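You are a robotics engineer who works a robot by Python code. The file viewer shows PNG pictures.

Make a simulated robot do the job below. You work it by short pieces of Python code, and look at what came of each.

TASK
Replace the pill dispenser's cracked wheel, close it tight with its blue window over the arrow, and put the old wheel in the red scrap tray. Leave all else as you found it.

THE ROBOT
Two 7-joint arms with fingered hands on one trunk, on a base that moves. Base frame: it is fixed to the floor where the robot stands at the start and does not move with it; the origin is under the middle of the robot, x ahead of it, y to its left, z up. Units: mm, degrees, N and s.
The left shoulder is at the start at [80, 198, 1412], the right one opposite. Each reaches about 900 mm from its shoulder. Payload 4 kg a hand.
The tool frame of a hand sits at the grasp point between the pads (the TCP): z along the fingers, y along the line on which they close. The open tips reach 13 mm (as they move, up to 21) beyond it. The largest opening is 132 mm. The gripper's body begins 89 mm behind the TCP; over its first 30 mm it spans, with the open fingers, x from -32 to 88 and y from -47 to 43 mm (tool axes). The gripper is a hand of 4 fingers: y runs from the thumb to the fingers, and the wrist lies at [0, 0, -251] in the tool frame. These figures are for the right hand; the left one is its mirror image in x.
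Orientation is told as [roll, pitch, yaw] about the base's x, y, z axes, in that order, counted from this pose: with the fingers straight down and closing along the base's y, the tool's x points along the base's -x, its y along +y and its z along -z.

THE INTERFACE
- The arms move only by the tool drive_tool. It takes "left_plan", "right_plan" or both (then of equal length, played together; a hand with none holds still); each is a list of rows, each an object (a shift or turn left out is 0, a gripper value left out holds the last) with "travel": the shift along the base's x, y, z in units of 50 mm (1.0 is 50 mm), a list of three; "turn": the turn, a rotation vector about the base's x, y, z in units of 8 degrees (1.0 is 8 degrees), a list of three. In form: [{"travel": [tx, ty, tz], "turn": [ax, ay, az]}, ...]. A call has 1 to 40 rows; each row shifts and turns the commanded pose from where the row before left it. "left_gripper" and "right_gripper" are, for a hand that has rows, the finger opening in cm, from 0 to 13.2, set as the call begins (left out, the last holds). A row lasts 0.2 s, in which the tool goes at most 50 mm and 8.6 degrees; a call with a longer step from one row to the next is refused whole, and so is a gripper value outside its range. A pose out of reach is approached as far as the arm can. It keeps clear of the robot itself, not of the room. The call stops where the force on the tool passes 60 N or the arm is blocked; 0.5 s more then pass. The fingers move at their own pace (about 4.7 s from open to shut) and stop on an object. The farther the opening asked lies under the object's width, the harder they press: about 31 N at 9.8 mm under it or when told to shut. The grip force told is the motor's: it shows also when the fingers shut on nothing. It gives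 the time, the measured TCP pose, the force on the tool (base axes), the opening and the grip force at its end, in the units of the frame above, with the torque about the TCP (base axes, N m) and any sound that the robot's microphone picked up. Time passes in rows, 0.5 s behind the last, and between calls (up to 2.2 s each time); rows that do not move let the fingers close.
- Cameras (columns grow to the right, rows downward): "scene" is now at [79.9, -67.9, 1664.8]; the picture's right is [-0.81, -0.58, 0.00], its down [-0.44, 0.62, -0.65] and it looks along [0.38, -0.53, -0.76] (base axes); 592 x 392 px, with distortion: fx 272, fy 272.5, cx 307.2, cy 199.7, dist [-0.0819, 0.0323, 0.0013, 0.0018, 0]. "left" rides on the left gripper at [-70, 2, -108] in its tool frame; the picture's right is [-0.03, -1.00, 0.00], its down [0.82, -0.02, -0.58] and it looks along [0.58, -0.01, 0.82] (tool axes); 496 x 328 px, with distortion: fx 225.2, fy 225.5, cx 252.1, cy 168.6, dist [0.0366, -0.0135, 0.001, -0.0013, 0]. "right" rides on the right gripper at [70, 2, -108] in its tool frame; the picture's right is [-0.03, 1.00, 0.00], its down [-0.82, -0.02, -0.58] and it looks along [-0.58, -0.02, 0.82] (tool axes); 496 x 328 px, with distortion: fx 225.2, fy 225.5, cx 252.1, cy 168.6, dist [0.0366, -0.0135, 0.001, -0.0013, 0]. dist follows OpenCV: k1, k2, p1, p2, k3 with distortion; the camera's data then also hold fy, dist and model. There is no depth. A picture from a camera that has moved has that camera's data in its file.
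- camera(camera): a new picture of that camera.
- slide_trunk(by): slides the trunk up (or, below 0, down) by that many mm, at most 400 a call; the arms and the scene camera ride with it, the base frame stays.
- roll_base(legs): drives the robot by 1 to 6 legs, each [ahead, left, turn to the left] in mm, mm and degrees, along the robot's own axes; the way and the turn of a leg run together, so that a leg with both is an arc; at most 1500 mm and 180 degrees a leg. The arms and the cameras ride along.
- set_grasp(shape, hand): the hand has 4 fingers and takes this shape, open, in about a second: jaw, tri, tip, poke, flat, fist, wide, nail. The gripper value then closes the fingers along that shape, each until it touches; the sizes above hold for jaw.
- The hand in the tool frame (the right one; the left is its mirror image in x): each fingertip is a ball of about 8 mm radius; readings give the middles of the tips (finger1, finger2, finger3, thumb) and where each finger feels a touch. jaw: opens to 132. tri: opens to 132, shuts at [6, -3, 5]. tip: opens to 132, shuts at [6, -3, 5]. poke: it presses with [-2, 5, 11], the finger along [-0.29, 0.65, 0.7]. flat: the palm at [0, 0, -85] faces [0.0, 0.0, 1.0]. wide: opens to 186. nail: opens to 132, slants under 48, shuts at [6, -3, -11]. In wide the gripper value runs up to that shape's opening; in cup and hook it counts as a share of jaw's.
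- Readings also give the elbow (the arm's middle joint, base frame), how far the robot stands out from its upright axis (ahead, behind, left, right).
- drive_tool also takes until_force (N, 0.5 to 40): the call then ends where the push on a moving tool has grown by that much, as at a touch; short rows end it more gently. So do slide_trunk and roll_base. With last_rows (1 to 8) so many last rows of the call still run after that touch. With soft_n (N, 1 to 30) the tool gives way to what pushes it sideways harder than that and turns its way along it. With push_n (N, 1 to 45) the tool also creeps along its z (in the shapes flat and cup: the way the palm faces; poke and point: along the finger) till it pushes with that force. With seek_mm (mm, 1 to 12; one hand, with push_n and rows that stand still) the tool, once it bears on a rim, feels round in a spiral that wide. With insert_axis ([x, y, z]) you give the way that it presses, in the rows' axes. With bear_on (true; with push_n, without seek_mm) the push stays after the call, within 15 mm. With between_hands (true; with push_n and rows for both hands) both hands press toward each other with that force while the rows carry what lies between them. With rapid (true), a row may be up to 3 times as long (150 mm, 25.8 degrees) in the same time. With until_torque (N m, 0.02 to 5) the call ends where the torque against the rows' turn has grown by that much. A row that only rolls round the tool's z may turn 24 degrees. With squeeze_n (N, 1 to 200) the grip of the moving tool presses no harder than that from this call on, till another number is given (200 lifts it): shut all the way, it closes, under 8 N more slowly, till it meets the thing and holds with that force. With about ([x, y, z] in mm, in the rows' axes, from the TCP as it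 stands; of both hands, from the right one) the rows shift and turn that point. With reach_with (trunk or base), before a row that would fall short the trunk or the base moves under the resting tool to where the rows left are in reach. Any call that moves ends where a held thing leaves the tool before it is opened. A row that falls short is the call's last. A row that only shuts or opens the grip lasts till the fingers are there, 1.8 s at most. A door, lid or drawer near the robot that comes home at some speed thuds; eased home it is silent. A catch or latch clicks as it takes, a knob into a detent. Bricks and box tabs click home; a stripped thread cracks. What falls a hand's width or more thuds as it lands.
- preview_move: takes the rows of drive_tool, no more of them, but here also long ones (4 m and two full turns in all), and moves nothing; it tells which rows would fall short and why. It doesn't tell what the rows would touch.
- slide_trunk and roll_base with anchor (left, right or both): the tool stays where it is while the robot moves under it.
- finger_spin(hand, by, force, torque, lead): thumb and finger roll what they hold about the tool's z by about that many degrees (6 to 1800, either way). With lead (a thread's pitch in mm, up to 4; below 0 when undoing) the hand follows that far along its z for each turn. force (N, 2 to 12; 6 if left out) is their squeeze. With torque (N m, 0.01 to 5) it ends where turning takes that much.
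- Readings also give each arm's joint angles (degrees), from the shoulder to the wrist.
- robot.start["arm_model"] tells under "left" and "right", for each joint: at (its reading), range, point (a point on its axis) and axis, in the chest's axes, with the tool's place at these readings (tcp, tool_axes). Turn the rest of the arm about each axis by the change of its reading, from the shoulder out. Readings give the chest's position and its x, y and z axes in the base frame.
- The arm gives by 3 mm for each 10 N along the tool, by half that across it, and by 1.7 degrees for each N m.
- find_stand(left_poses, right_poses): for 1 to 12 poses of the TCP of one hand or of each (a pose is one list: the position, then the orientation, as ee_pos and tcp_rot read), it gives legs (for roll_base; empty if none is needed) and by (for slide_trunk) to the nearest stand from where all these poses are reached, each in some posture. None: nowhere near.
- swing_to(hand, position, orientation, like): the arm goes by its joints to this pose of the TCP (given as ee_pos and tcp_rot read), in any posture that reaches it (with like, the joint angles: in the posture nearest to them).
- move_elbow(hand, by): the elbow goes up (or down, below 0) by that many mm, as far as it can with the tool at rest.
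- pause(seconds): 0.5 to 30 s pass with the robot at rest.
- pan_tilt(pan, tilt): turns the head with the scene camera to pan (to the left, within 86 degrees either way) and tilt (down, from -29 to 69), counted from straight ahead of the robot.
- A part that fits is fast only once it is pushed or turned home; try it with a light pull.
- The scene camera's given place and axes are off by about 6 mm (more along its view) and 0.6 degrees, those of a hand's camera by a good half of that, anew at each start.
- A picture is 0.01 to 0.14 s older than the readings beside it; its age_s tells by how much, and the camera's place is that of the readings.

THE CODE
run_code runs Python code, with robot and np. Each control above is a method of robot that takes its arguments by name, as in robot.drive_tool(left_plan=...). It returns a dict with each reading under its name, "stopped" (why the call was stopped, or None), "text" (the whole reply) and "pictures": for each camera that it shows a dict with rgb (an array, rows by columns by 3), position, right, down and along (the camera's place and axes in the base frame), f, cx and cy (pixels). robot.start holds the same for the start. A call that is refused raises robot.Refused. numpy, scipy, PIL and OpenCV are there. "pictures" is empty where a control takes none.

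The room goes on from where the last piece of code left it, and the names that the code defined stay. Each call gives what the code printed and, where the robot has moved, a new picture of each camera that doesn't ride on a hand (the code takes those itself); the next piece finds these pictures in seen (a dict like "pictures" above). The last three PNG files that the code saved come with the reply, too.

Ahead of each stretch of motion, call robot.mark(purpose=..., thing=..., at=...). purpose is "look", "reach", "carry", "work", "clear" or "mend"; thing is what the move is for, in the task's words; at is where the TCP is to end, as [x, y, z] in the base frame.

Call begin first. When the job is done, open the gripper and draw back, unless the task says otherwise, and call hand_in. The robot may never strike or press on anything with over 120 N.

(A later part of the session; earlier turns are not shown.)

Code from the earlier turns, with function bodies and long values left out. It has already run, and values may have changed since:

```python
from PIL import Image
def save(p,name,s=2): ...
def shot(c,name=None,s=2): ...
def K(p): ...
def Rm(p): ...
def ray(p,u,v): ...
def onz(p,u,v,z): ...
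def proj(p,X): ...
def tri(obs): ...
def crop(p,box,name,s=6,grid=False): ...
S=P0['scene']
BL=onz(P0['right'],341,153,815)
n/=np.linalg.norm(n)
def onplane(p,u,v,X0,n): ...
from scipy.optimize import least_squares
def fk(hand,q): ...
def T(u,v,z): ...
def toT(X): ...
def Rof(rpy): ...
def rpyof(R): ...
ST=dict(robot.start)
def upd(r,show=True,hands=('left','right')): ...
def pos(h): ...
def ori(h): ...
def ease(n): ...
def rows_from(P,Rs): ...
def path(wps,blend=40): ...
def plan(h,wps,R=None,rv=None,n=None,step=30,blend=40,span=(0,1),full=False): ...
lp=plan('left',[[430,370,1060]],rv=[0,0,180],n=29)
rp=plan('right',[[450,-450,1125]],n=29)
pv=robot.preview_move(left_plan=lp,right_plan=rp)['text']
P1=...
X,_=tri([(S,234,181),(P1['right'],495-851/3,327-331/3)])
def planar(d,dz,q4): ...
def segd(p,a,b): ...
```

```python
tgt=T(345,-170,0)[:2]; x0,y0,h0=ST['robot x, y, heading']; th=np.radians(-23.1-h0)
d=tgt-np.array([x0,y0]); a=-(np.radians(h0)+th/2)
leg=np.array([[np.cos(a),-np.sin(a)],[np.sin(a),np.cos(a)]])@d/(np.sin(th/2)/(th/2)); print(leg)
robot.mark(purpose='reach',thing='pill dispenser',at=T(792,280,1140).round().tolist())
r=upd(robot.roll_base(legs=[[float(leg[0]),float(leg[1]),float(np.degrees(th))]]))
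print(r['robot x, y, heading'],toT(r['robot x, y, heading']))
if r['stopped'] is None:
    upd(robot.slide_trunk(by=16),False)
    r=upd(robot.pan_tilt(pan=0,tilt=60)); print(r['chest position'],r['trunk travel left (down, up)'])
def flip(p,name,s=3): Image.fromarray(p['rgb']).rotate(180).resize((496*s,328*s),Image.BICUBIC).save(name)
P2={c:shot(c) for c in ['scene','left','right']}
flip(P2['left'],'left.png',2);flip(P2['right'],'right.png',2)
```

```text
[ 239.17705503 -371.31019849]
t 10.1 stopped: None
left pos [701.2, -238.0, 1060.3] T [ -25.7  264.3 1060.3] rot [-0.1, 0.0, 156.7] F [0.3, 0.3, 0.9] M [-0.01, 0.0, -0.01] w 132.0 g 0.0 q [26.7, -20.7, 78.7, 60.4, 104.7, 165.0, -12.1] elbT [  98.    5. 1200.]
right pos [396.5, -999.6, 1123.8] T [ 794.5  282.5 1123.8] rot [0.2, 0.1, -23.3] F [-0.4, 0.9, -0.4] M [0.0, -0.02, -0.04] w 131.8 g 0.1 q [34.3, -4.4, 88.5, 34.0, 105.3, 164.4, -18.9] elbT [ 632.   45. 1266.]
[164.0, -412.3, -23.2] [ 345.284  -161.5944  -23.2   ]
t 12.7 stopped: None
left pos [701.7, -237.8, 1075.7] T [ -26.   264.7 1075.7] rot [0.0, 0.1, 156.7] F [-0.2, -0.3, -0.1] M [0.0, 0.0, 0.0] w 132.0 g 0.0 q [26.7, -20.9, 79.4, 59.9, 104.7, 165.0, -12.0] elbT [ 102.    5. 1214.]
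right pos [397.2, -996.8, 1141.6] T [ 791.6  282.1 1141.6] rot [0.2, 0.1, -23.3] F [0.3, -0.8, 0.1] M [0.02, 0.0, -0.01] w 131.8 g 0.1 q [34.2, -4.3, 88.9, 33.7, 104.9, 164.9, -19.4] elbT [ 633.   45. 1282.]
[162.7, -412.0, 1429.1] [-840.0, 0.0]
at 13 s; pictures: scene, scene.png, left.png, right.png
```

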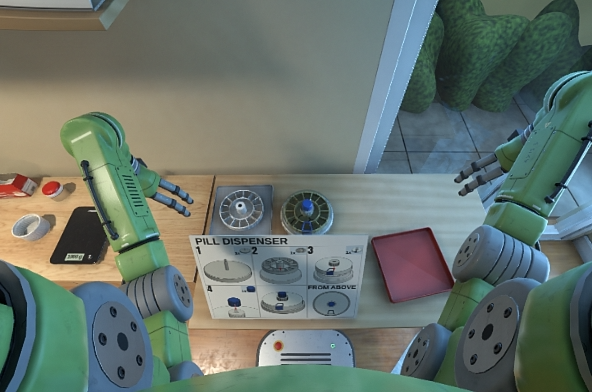

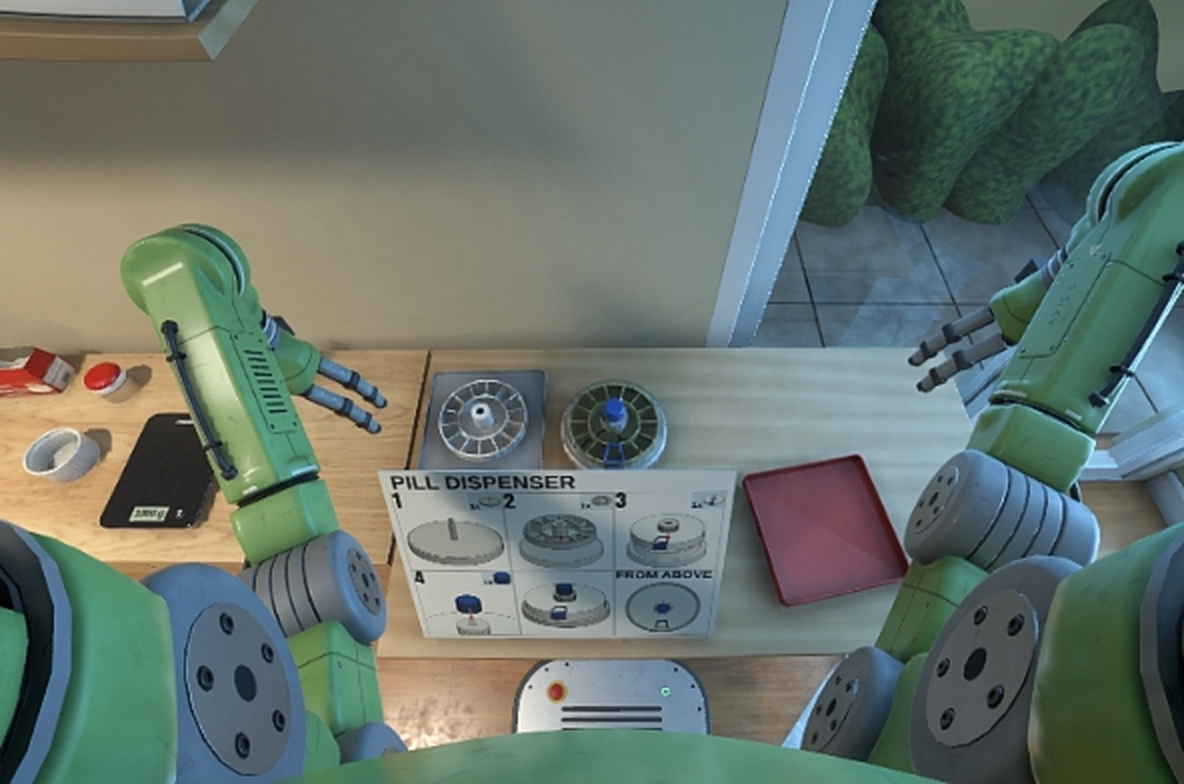

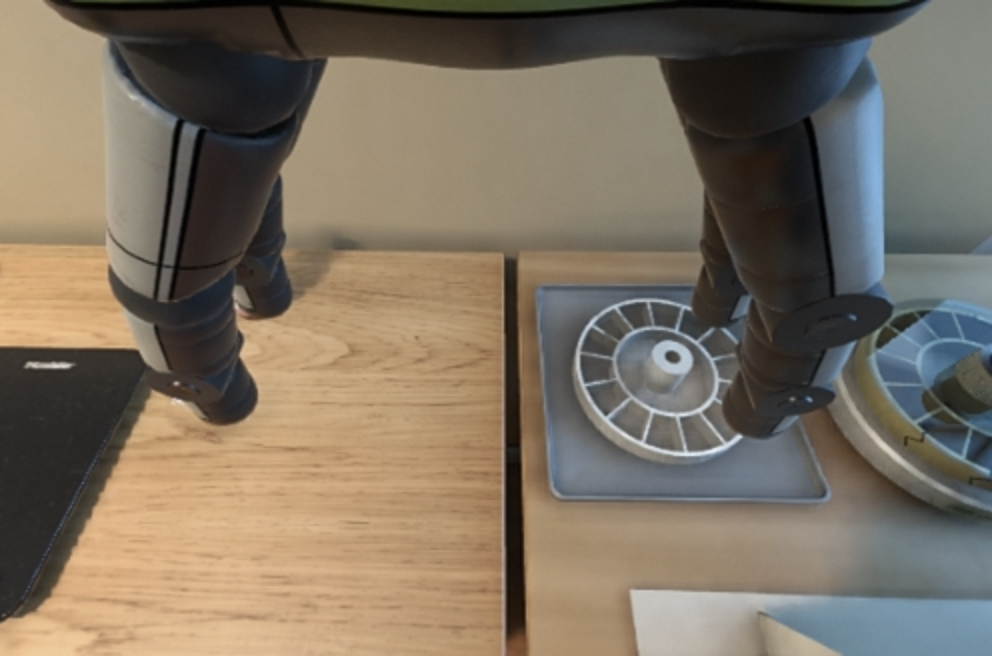

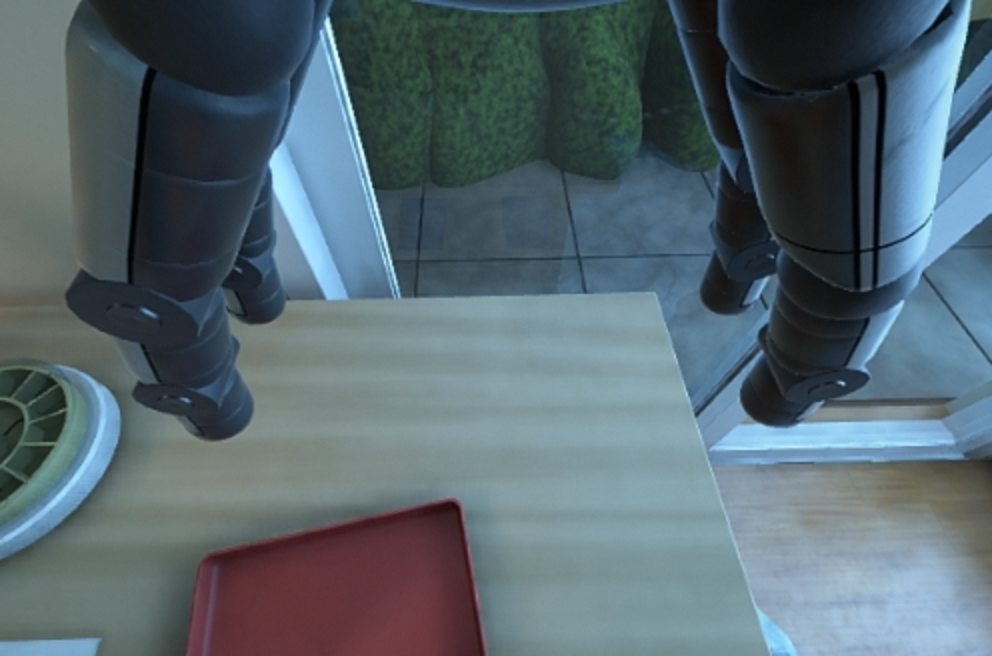

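```python
def avg(c,n=5):
    ps=[robot.camera(camera=c)['pictures'][c] for _ in range(n)]
    p=dict(ps[-1]); p['rgb']=np.mean([q['rgb'] for q in ps],0).round().astype(np.uint8); return p
from PIL import ImageDraw
def view(p,box=None,name='a.png',s=6,rot=False,pts=(),gain=1.0,gamma=1.0):
    H,W=p['rgb'].shape[:2]; box=box or (0,0,W,H)
    a=np.clip(255*(p['rgb']/255.)**gamma*gain,0,255).astype(np.uint8)
    im=Image.fromarray(a).crop(box); im=im.resize((im.width*s,im.height*s),Image.BICUBIC)
    if rot: im=im.rotate(180)
    def m(u,v):
        x,y=(u-box[0]+.5)*s,(v-box[1]+.5)*s
        return (im.width-x,im.height-y) if rot else (x,y)
    d=ImageDraw.Draw(im); st=10 if s>=4 else 20
    for u in range((box[0]+st-1)//st*st,box[2],st):
        x=m(u,0)[0]; d.line([x,0,x,8],fill='yellow'); d.text((x+2,8),str(u),fill='yellow')
    for v in range((box[1]+st-1)//st*st,box[3],st):
        y=m(0,v)[1]; d.line([0,y,8,y],fill='yellow'); d.text((10,y-4),str(v),fill='yellow')
    for X,col in pts:
        for u,v in proj(p,X):
            x,y=m(u,v); d.ellipse([x-1,y-1,x+1,y+1],fill=col)
    im.save(name)
    def inv(x,y):
        if rot: x,y=im.width-x,im.height-y
        return (p,x/s+box[0]-.5,y/s+box[1]-.5)
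    return inv
P2={c:avg(c) for c in ['scene','left','right']}
A=view(P2['scene'],(205,175,345,245),'a.png',10)
B=view(P2['left'],(0,55,240,195),'b.png',6,True)
C=view(P2['right'],(400,30,496,170),'c.png',6,True)
```

```text
at 13 s; pictures: a.png, b.png, c.png
```

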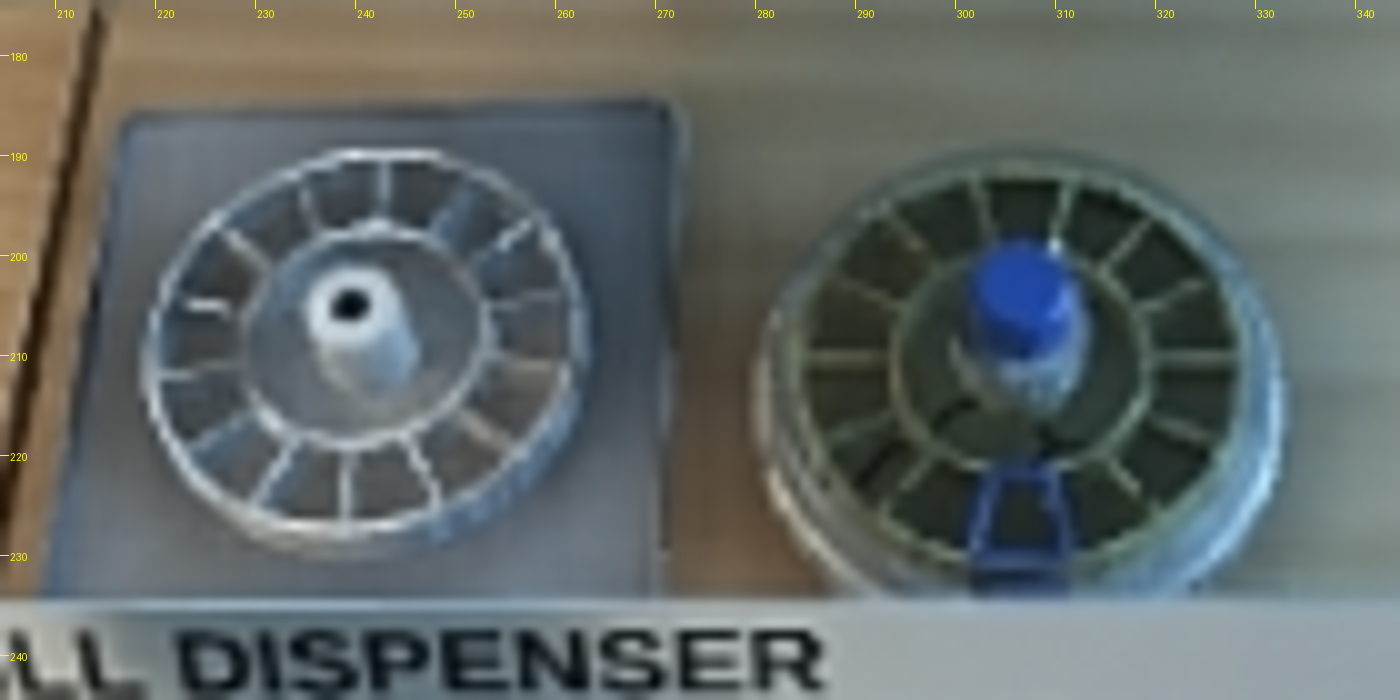

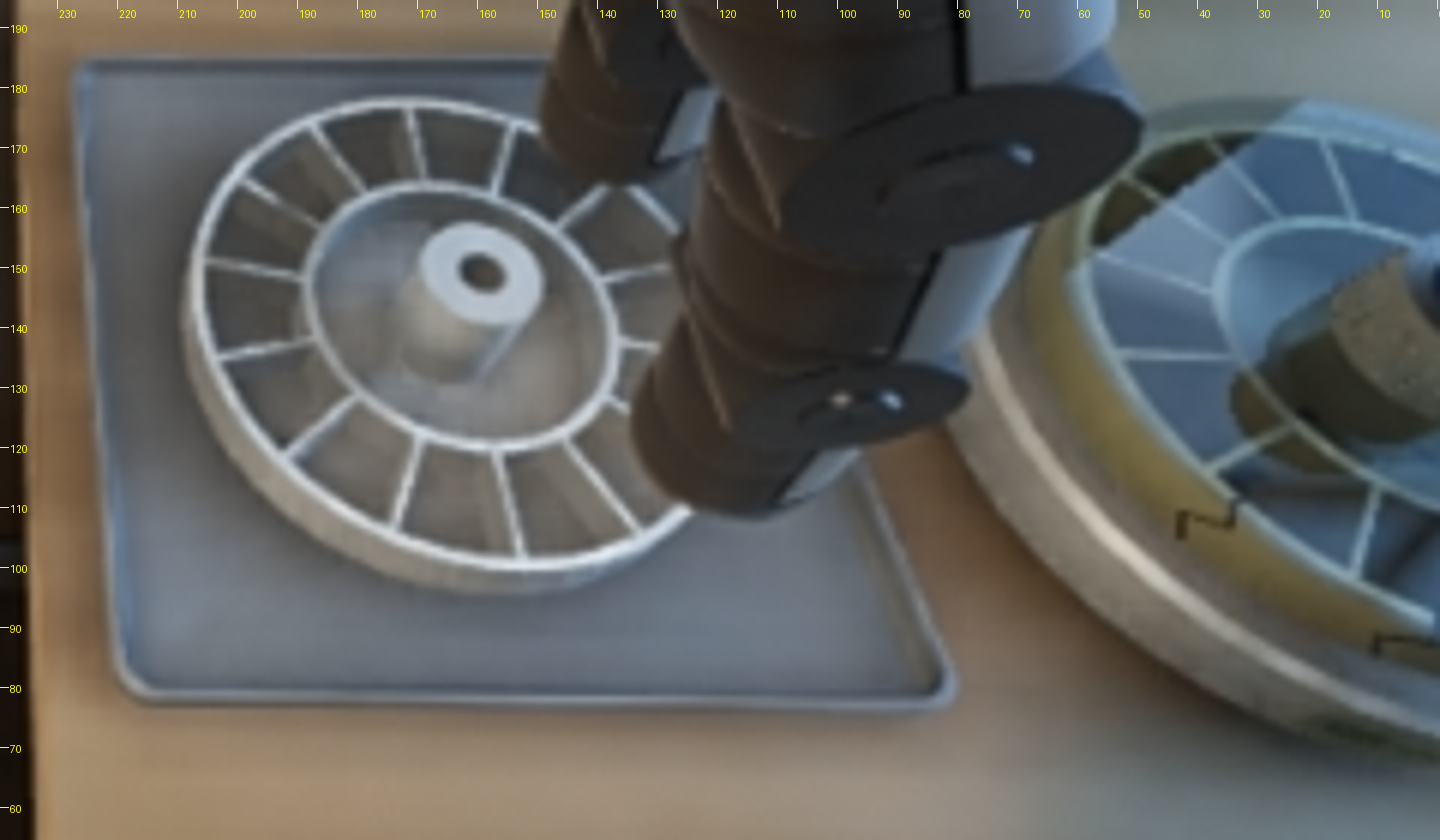

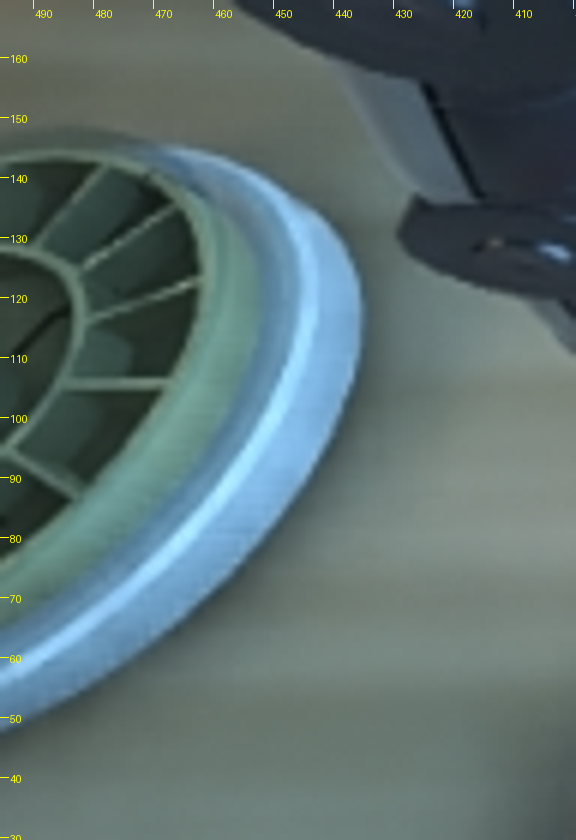

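```python
np.set_printoptions(suppress=True,precision=1,linewidth=160)
def tT(*o):
    X,e=tri(list(o)); return toT(X).round(1),e
print('new hub top',tT(A(351,304),B(481,272)))
print('tray BL',tT(A(124,117),B(80,63)))
print('spoke outer front',tT(A(345,526),B(524,565)))
print('spoke outer back',tT(A(384,155),B(408,102)))
print('spoke left',tT(A(152,377),B(212,358)))
print('nut top',tT(A(1021,285),(P1['right'],495-1018/3,327-408/3)))
print('old spoke left',tT(A(800,357),B(1115,355)))
print('old spoke right',tT(A(1238,358),C(172,384)))
S2=P2['scene']
print('red corner',tT((S2,430,228),(P2['right'],495-457/2,327-500/2)),tT((S2,371,238.5),(P2['right'],495-202/2,327-555/2)))
print('table back right',tT((S2,473,175),(P2['right'],495-657/2,327-292/2),(S,364,124)))
print('table back left',tT((S2,215.5,175),(P2['left'],495-519/2,327-251/2),(S,181,195)))
print('card TL',tT((S2,189,235),(S,206.5,203)),'TR',tT((S2,368.5,235.5),(S,329,154)))
print('card foot',toT(onz(P2['left'],495-630/2,327-590/2,815)),toT(onz(P2['right'],495-100/2,327-638/2,815)))
for uv in [(371,238.5),(430,228),(391,303),(455,291)]: print(toT(onz(S2,*uv,830)))
view(S2,(185,230,375,325),'a.png',8)
```

```text
new hub top (array([118.9, 378.3, 872.3]), [1.3, 1.3])
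tray BL (array([ 19.7, 467.8, 848.7]), [0.3, 0.3])
spoke outer front (array([120.9, 307.3, 850.4]), [1.8, 1.8])
spoke outer back (array([118.1, 448.6, 854.2]), [1.4, 1.4])
spoke left (array([ 49.3, 359.6, 855.9]), [1.4, 1.4])
nut top (array([345.8, 340.7, 946.5]), [1.5, 1.5])
old spoke left (array([271. , 358.3, 871.1]), [1.4, 1.4])
old spoke right (array([417. , 362.9, 859.9]), [1.1, 1.1])
red corner (array([765.6, 311.3, 825.2]), [1.5, 1.5]) (array([556.1, 274. , 829.6]), [2.0, 2.0])
table back right (array([1018. ,  568.3,  786.2]), [9.0, 4.0, 7.9])
table back left (array([ -0.3, 526. , 834. ]), [1.2, 4.2, 5.1])
card TL (array([  70.7,  177.8, 1090.1]), [0.5, 0.5]) TR (array([ 487.1,  181.7, 1078.5]), [2.2, 2.2])
card foot [ 75.5 224.5 815. ] [487.4 222.8 815. ]
[556.4 271.8 830. ]
[763.5 307.7 830. ]
[592.6  67.4 830. ]
[795.1  98.1 830. ]
at 13 s; pictures: a.png
```

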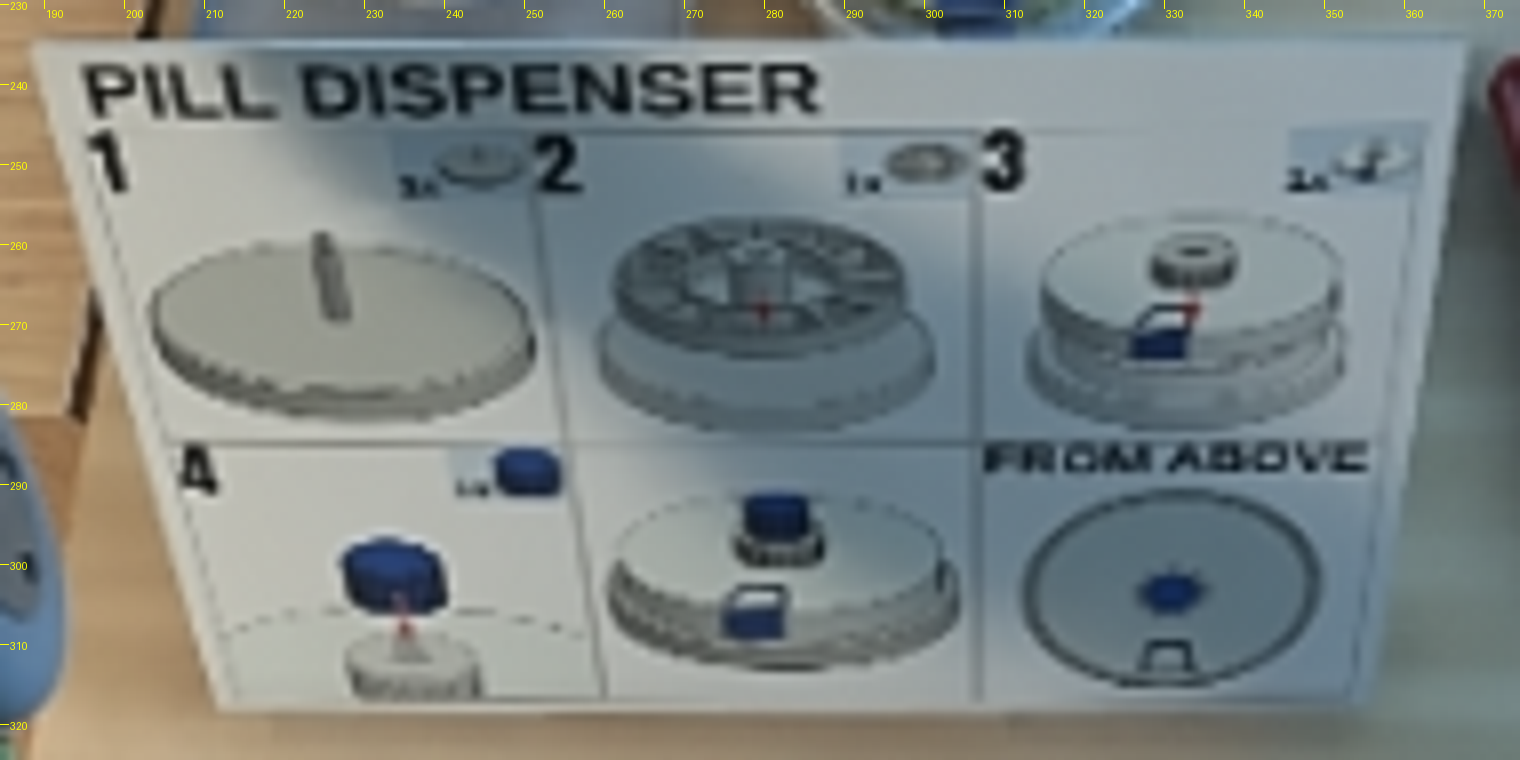

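```python
def sph(p,c,r,n=60):
    d=c-np.array(p['position']); D=np.linalg.norm(d); d/=D
    a=np.cross(d,[0.3,0.2,1]);a/=np.linalg.norm(a);b=np.cross(d,a); t=np.linspace(0,2*np.pi,n,endpoint=False)
    return c-d*r*r/D+r*np.sqrt(1-r*r/D/D)*(np.outer(np.cos(t),a)+np.outer(np.sin(t),b))
def tips(h): return pos(h)+np.array(ST[h+'_fingertips'])@ori(h).T
for h in ('left','right'):
    p=P2[h]; print(h,(np.array(p['position'])-pos(h))@ori(h),'\n',(Rm(p)@ori(h)).round(4).tolist(),ST[h+'_fingertips'])
    view(p,(90,90,430,220),h+'.png',4,True,[(sph(p,c,8),'red') for c in tips(h)],gamma=0.7)
```

```text
left [ -70.4    2.4 -108.5] 
 [[-0.0256, -0.9997, -0.0004], [0.8173, -0.0207, -0.5758], [0.5756, -0.0152, 0.8176]] [[-17.8, 73.6, 5.7], [18.2, 74.5, 5.4], [17.5, -75.0, 5.1], [-18.0, -74.4, 5.3]]
right [  69.8    2.6 -109.2] 
 [[-0.0246, 0.9997, 0.0012], [-0.8162, -0.0194, -0.5775], [-0.5774, -0.0151, 0.8163]] [[18.1, 73.3, 5.0], [-17.8, 74.2, 5.7], [-18.1, -73.6, 5.6], [18.0, -73.4, 5.2]]
at 13 s; pictures: left.png, right.png
```

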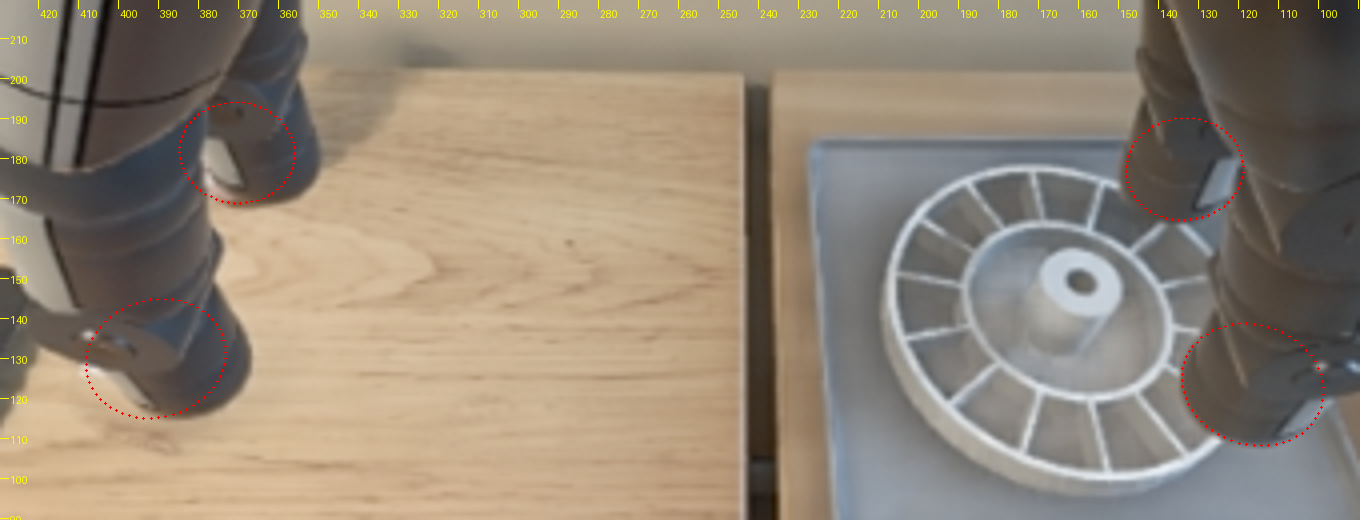

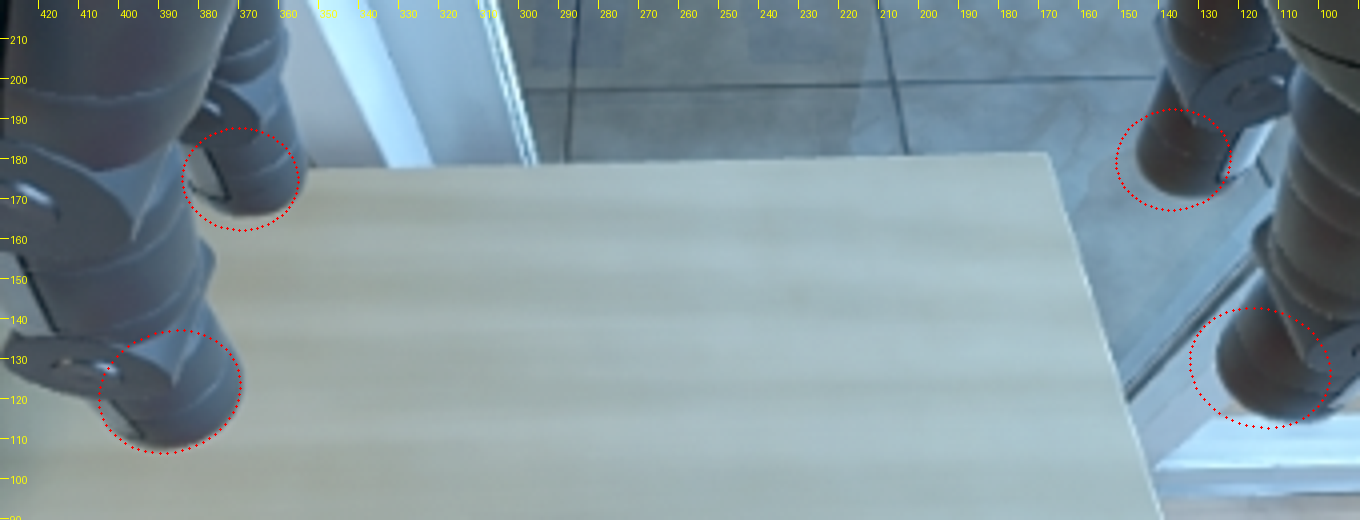

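```python
YAW=-23.1
RD=Rof([0,0,YAW]); LD=Rof([0,0,YAW+180])
CAL={h:dict(p=P2[h],tips=np.array(ST[h+'_fingertips']),pos=pos(h),R=ori(h)) for h in ('left','right')}
def armpts(h):
    pts,tcp,_=fk(h,ST[h+'_joint angles']); Rc=np.array(ST['chest axes']); return toT(np.array(ST['chest position'])+np.vstack([pts,tcp])@Rc)
def clear(h):
    a=armpts(h); E=[np.array([u,182,1088.]) for u in np.linspace(68,492,86)]
    return round(min(segd(e,a[i],a[i+1]) for e in E for i in range(1,5)))
robot.mark(purpose='reach',thing='blue nut of the pill dispenser',at=T(345,355,925).round().tolist())
r=upd(robot.set_grasp(shape='tip',hand='right'),hands=['right']); print(r['right_fingertips'])
rp=plan('right',[T(395,295,1090)],R=RD,step=30)
pv=robot.preview_move(right_plan=rp)['text']; print(pv)
if pv.startswith('every'):
    r=upd(robot.drive_tool(right_plan=rp),hands=['right']); print(clear('right'))
    P3={c:avg(c) for c in ['scene','right']}
    flip(P3['right'],'right.png',3)
```

```text
t 13.6 stopped: None
right pos [397.2, -996.8, 1141.6] T [ 791.6  282.1 1141.6] rot [0.2, 0.1, -23.3] F [0.4, 0.4, -0.2] M [-0.02, -0.04, -0.01] w 131.8 g 0.0 q [34.2, -4.3, 88.9, 33.7, 104.9, 164.9, -19.4] elbT [ 633.   45. 1282.]
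[[18.1, 73.3, 5.0], [-17.8, 74.2, 5.7], [-18.1, -73.6, 5.6], [18.0, -73.4, 5.2]]
right hand would fall short: row 4, 6 (row 4: joint 3, 6 at its end (1 is at the shoulder); short by 11.0 mm and 0.0 degrees; another posture of the arm reaches the last pose; with reach_with the robot looks for a place from which the rows are in reach)
right fingertips at the last pose, as now bent (base frame): [[576.0, -563.0, 1085.0], [610.0, -577.0, 1085.0], [552.0, -713.0, 1085.0], [518.0, -699.0, 1085.0]]
at 14 s; pictures: scene
```

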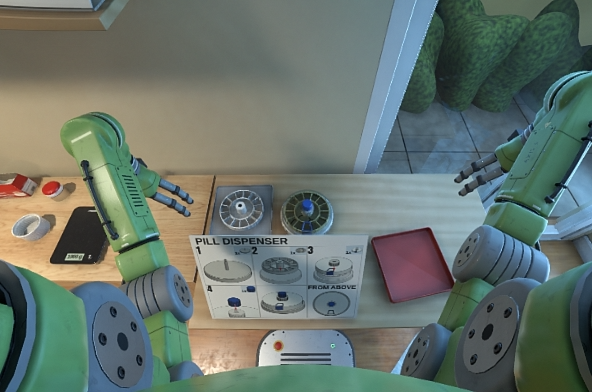

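```python
rp=plan('right',[T(600,340,1075),T(395,300,1055)],R=RD,step=30,blend=100)
pv=robot.preview_move(right_plan=rp)['text']; print(pv)
if pv.startswith('every'):
    r=upd(robot.drive_tool(right_plan=rp),hands=['right']); print(clear('right'))
    P3={c:avg(c) for c in ['scene','right']}
    flip(P3['right'],'right.png',3)
```

```text
every row is in reach
right fingertips at the last pose, as now bent (base frame): [[581.0, -565.0, 1050.0], [614.0, -579.0, 1050.0], [556.0, -716.0, 1050.0], [523.0, -701.0, 1050.0]]
t 17.6 stopped: None
right pos [568.1, -639.6, 1055.3] T [ 396.   299.3 1055.3] rot [0.1, 0.1, -23.3] F [-0.5, 0.1, 0.4] M [0.0, 0.01, 0.02] w 131.8 g 0.0 q [-20.7, -16.1, 76.0, 54.1, 117.4, 151.0, 48.1] elbT [ 499.   22. 1219.]
   right joints allow a turn about the tool's z of : [130.0, -230.0]
148
at 18 s; pictures: scene, right.png
```

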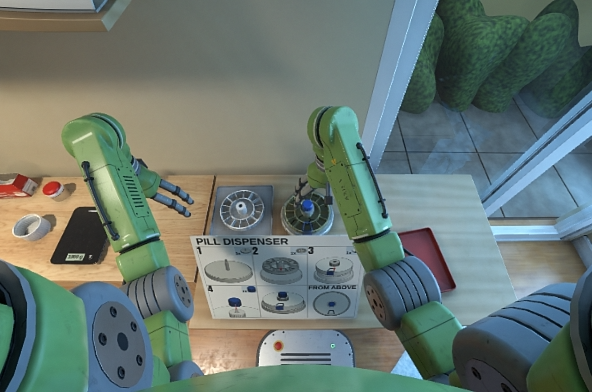

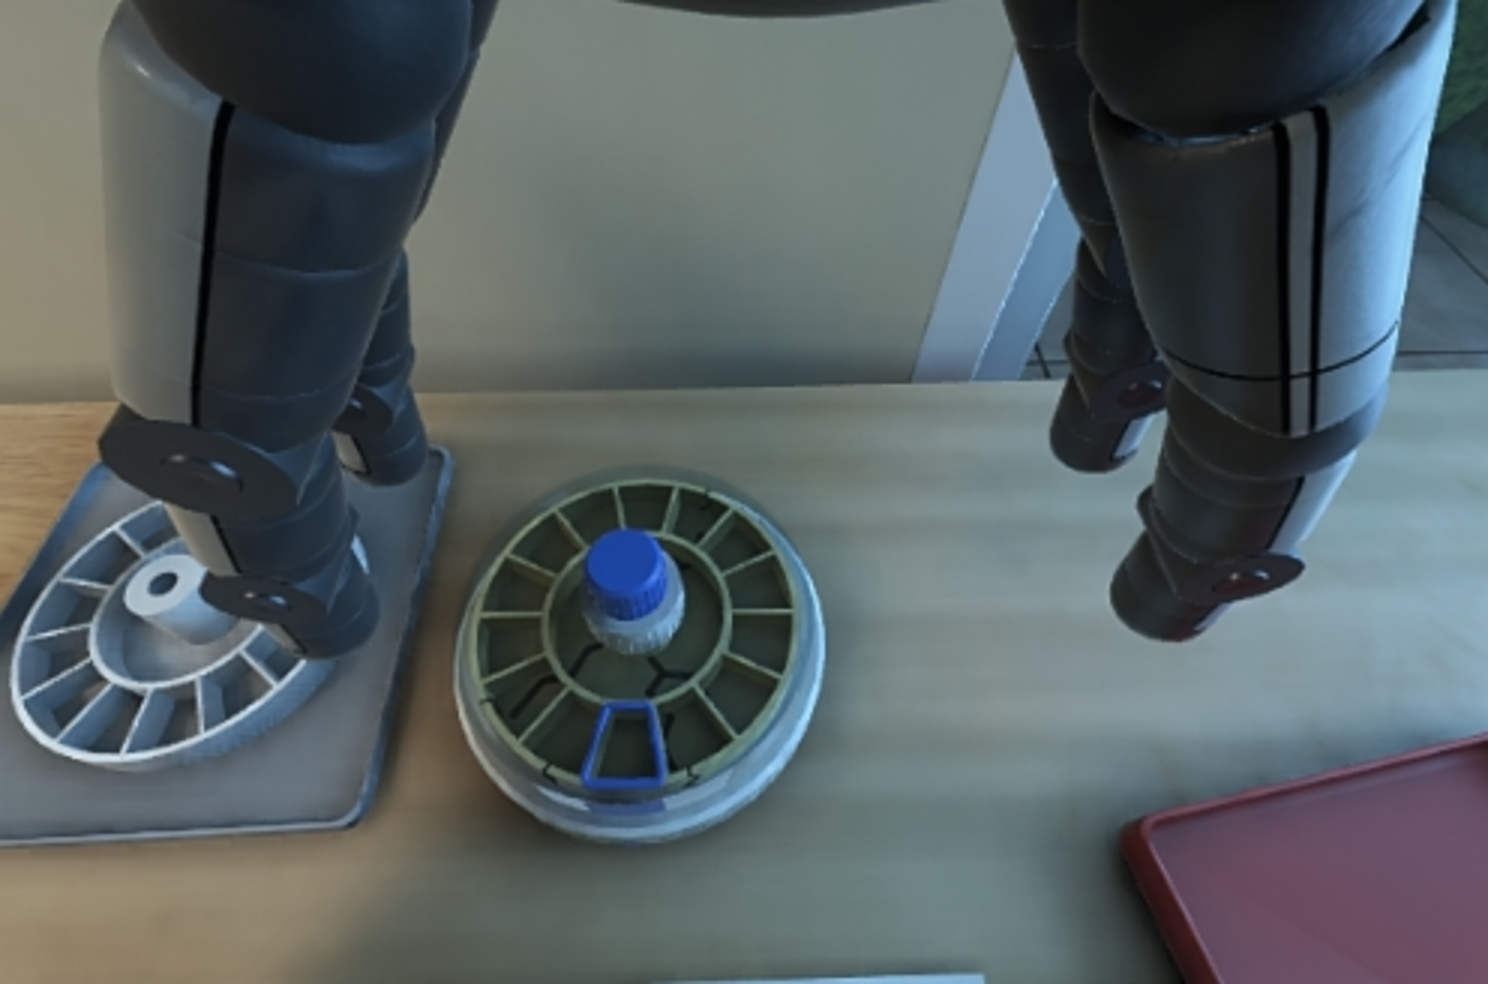

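```python
D=view(P3['right'],(210,35,355,180),'a.png',8,True)
view(P3['right'],(245,35,330,80),'b.png',16,True,gamma=0.8)
view(P2['left'],(0,55,70,110),'c.png',14,True,gamma=0.7)
r3=lambda x,y:(P3['right'],495-(x-1)/3,327-(y-1)/3)
print('nut top',tT(A(1021,285),(P1['right'],495-1018/3,327-408/3),r3(623,560)),tT((P1['right'],495-1018/3,327-408/3),r3(623,560)))
print('new hub top',tT(A(351,304),B(481,272),r3(163,584)),tT(B(481,272),r3(163,584)))
print('tray FR',tT(B(948,692),r3(352,820)))
```

```text
nut top (array([350. , 357.1, 926.3]), [6.7, 2.3, 5.0]) (array([352.8, 362.2, 922.8]), [1.5, 1.5])
new hub top (array([120.8, 384.6, 863.4]), [5.0, 2.2, 3.6]) (array([123.6, 386.3, 863. ]), [0.8, 0.8])
tray FR (array([227. , 287. , 828.7]), [1.0, 1.0])
at 18 s; pictures: a.png, b.png, c.png
```

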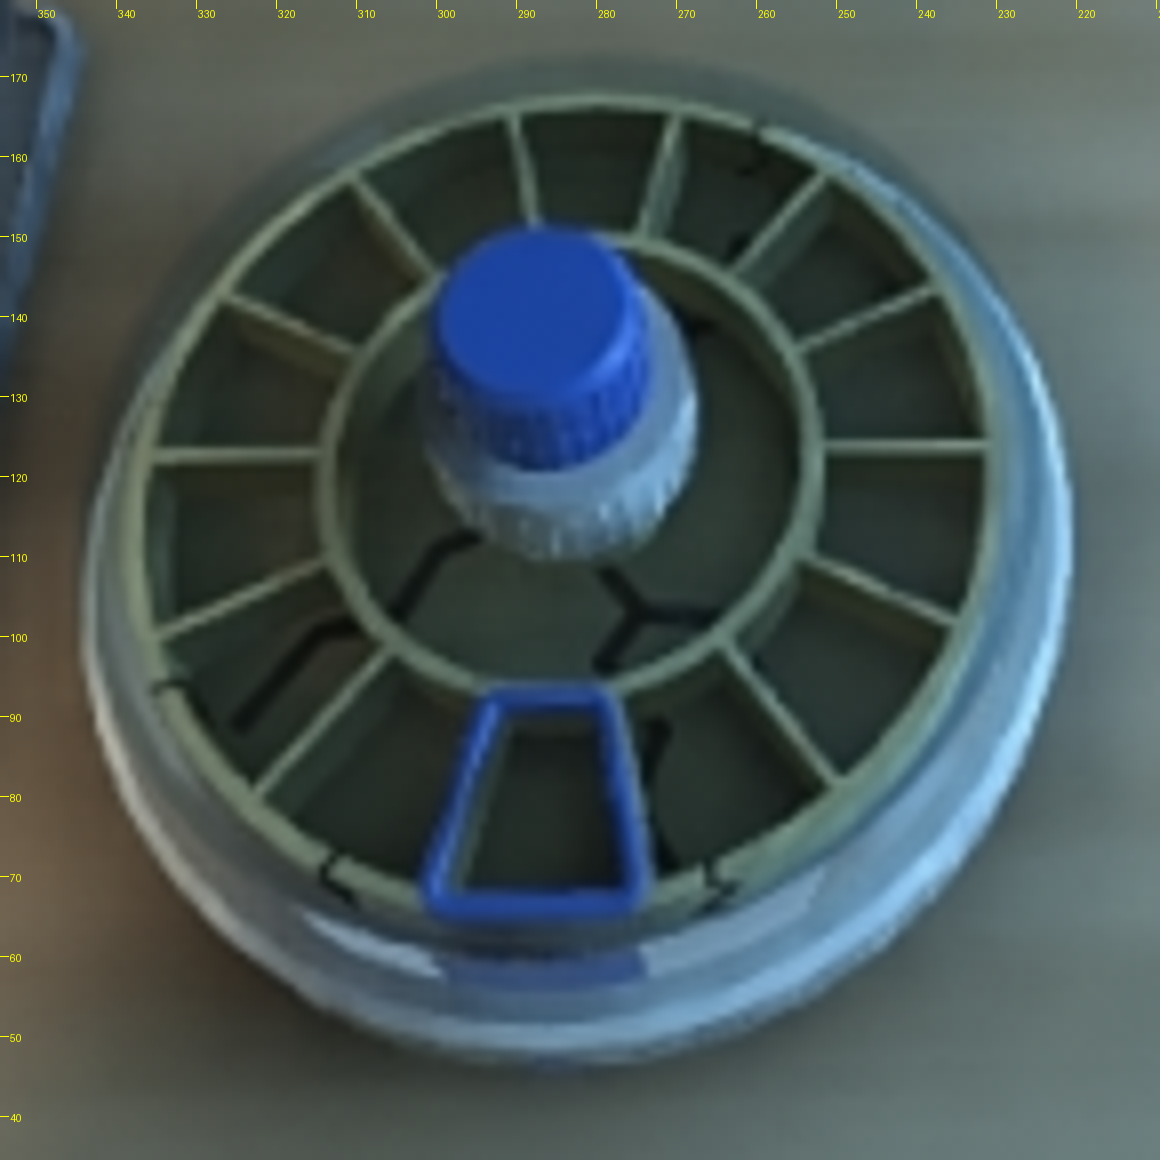

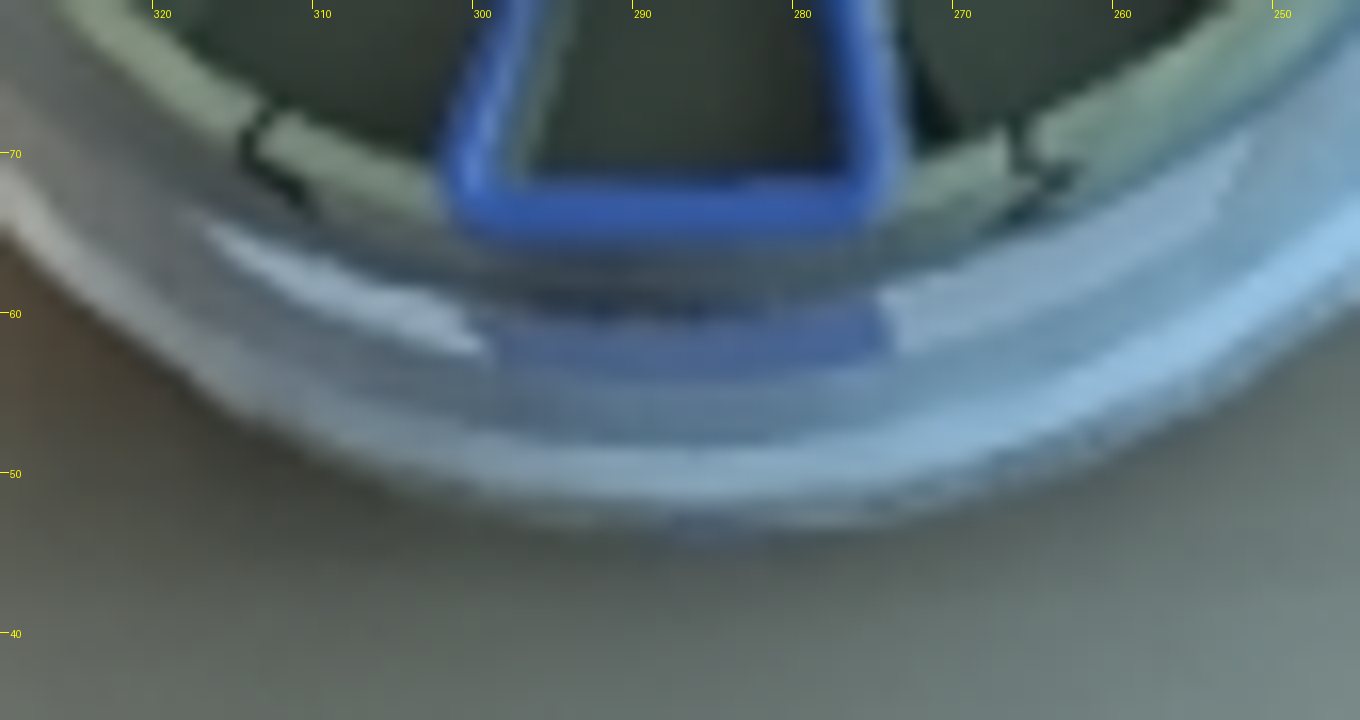

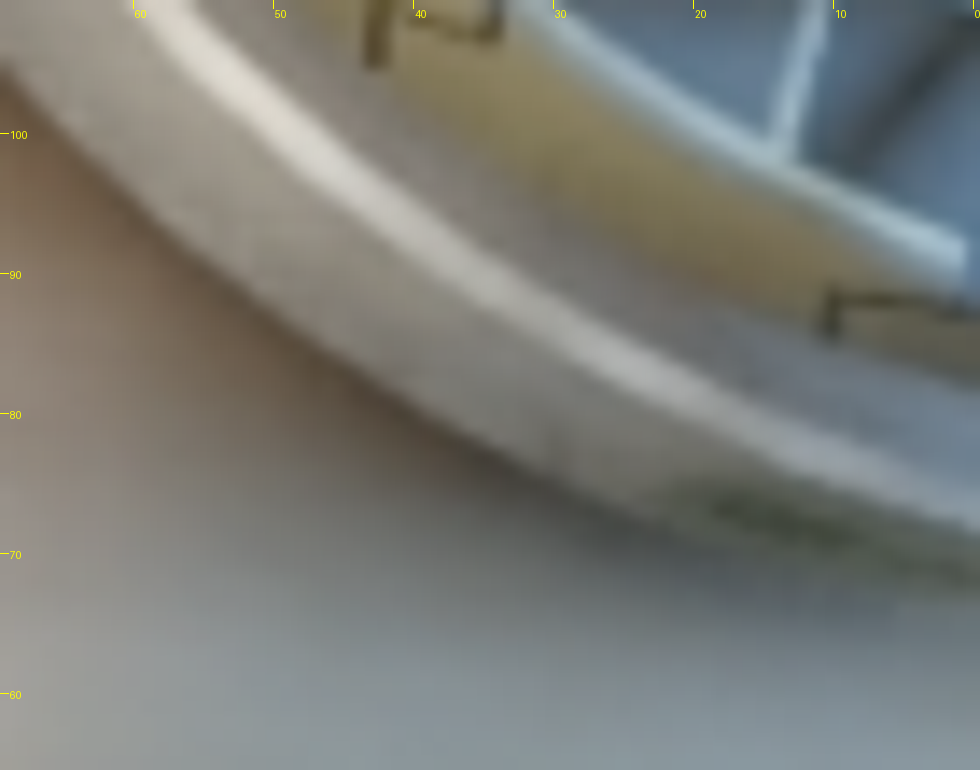

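```python
rp=plan('right',[T(349,366,965)],R=RD,n=12)
r=upd(robot.drive_tool(right_plan=rp,right_gripper=4.8),hands=['right']); print(clear('right'),r['right_fingertips'])
P4={c:avg(c) for c in ['scene','right','left']}
r=robot.camera(camera='right'); print({k:v for k,v in r.items() if k!='pictures'})
view(P4['right'],None,'right.png',3,True,[(sph(P4['right'],c,8),'red') for c in tips('right')])
flip(P4['left'],'left.png',2)
```

```text
t 20.4 stopped: None
right pos [648.4, -623.1, 965.5] T [349.3 366.7 965.5] rot [-0.2, -0.1, -22.8] F [0.0, 0.8, 0.0] M [0.0, -0.01, -0.02] w 46.4 g 0.0 q [-23.3, 9.5, 42.7, 49.4, 134.9, 126.7, 67.9] elbT [ 470.   82. 1192.]
   right joints allow a turn about the tool's z of : [110.0, -250.0]
87 [[17.5, 30.6, 5.1], [-18.4, 31.6, 5.2], [-18.3, -32.3, 5.6], [18.1, -31.4, 6.3]]
{'stopped': None, 'text': 'taken', 'taken': ''}
at 20 s; pictures: scene, right.png, left.png
```

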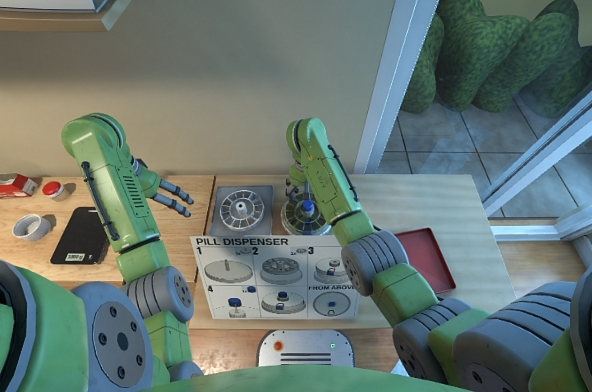

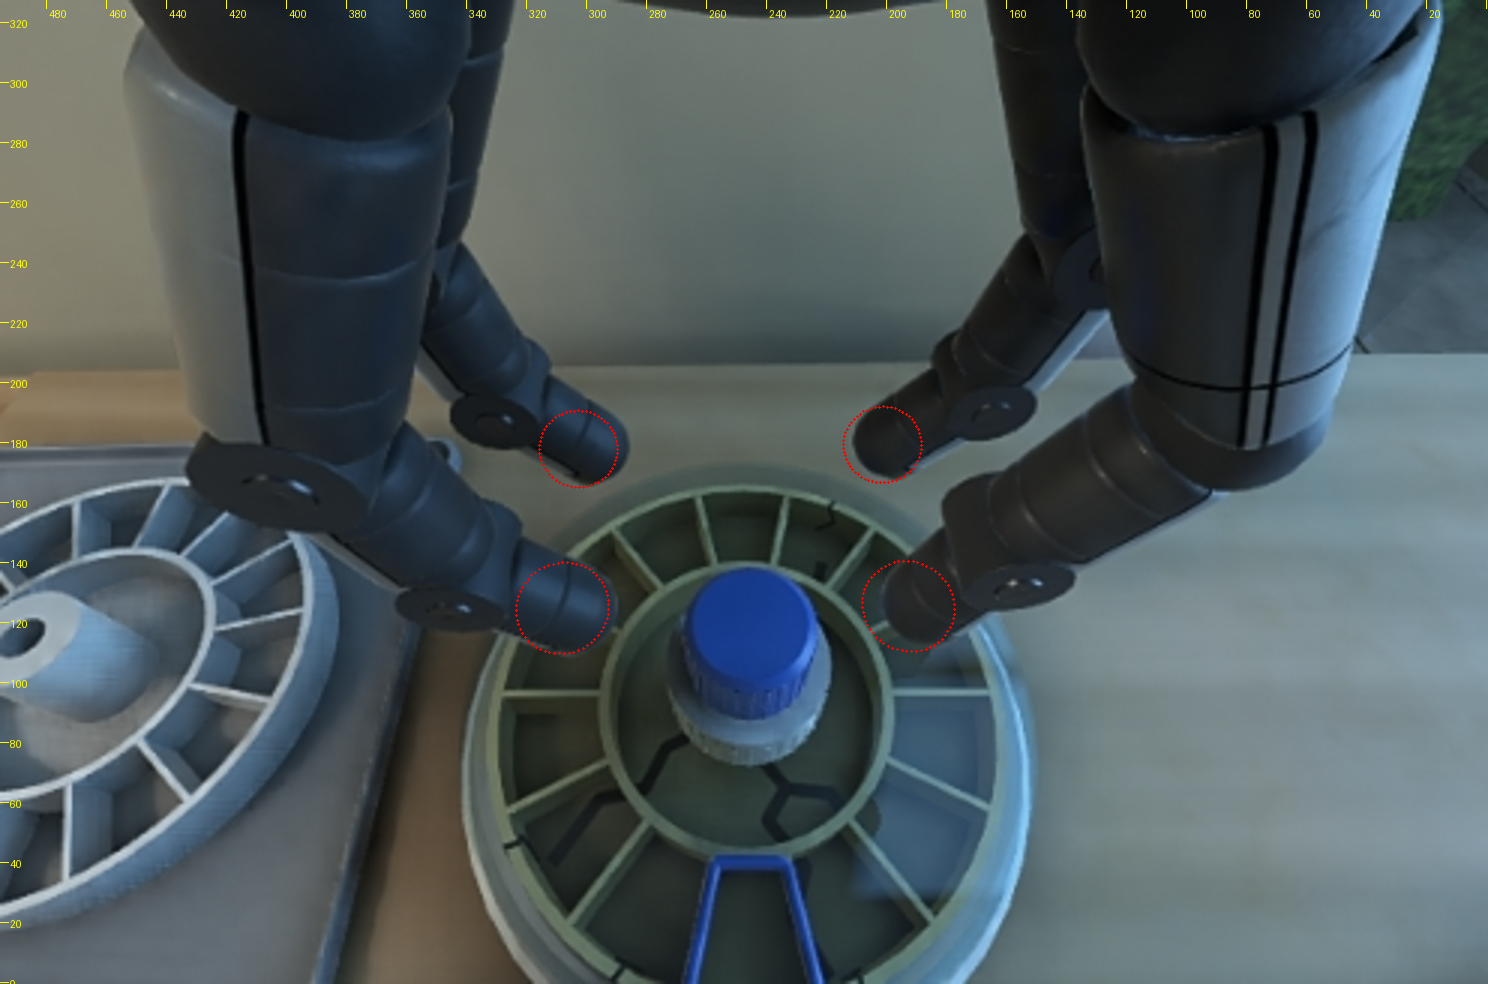

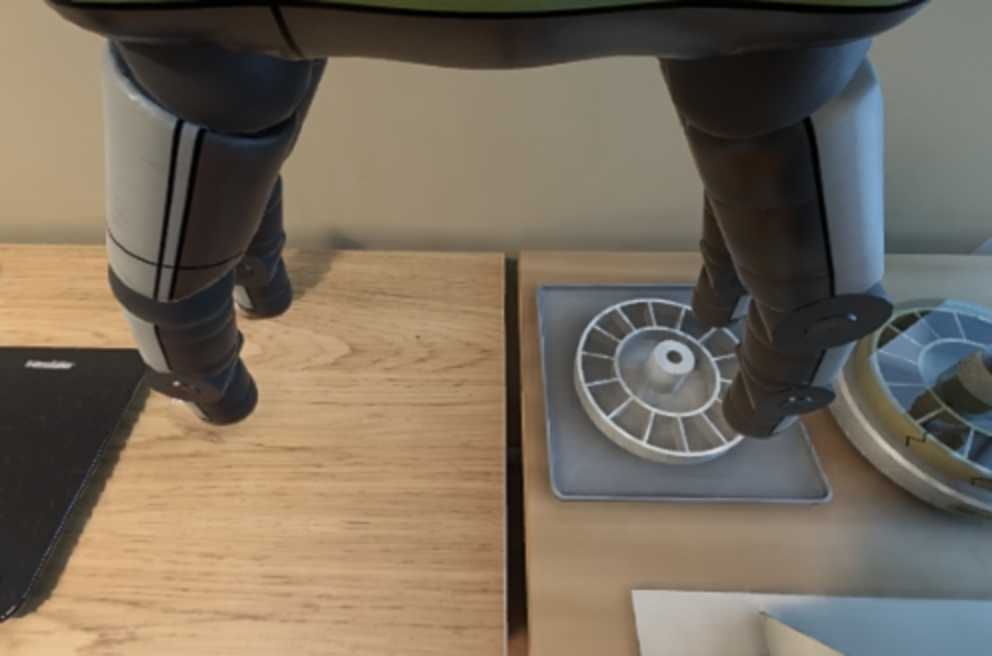

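```python
CAL['right2']=dict(p=P4['right'],tips=np.array(ST['right_fingertips']),pos=pos('right'),R=ori('right'))
E=view(P4['right'],(145,0,345,200),'a.png',6,True,gamma=0.8)
r4=lambda x,y:(P4['right'],495-(x-1)/3,327-(y-1)/3)
print('nut',tT(r3(623,560),r4(751,622)),tT((P1['right'],495-1018/3,327-408/3),r3(623,560),r4(751,622)))
print('spoke L',tT(D(143,457),r4(496,694)),'R',tT(D(993,444),r4(997,692)))
print('inner L',tT(D(327,454),r4(606,694)),'R',tT(D(815,446),r4(886,692)))
print('win',tT(D(490,698),r4(716,862)),tT(D(610,695),r4(789,862)))
```

```text
nut (array([354. , 361.6, 922.3]), [0.3, 0.3]) (array([353.2, 361.6, 923.4]), [1.9, 1.1, 0.9])
spoke L (array([279.5, 363. , 870.2]), [0.3, 0.3]) R (array([426.6, 359. , 875.4]), [0.5, 0.5])
inner L (array([313.1, 360.1, 876.2]), [0.5, 0.5]) R (array([396. , 361.5, 870.2]), [0.1, 0.1])
win (array([344.6, 317.2, 879.4]), [0.5, 0.5]) (array([363. , 317.1, 878.9]), [0.2, 0.2])
at 20 s; pictures: a.png
```

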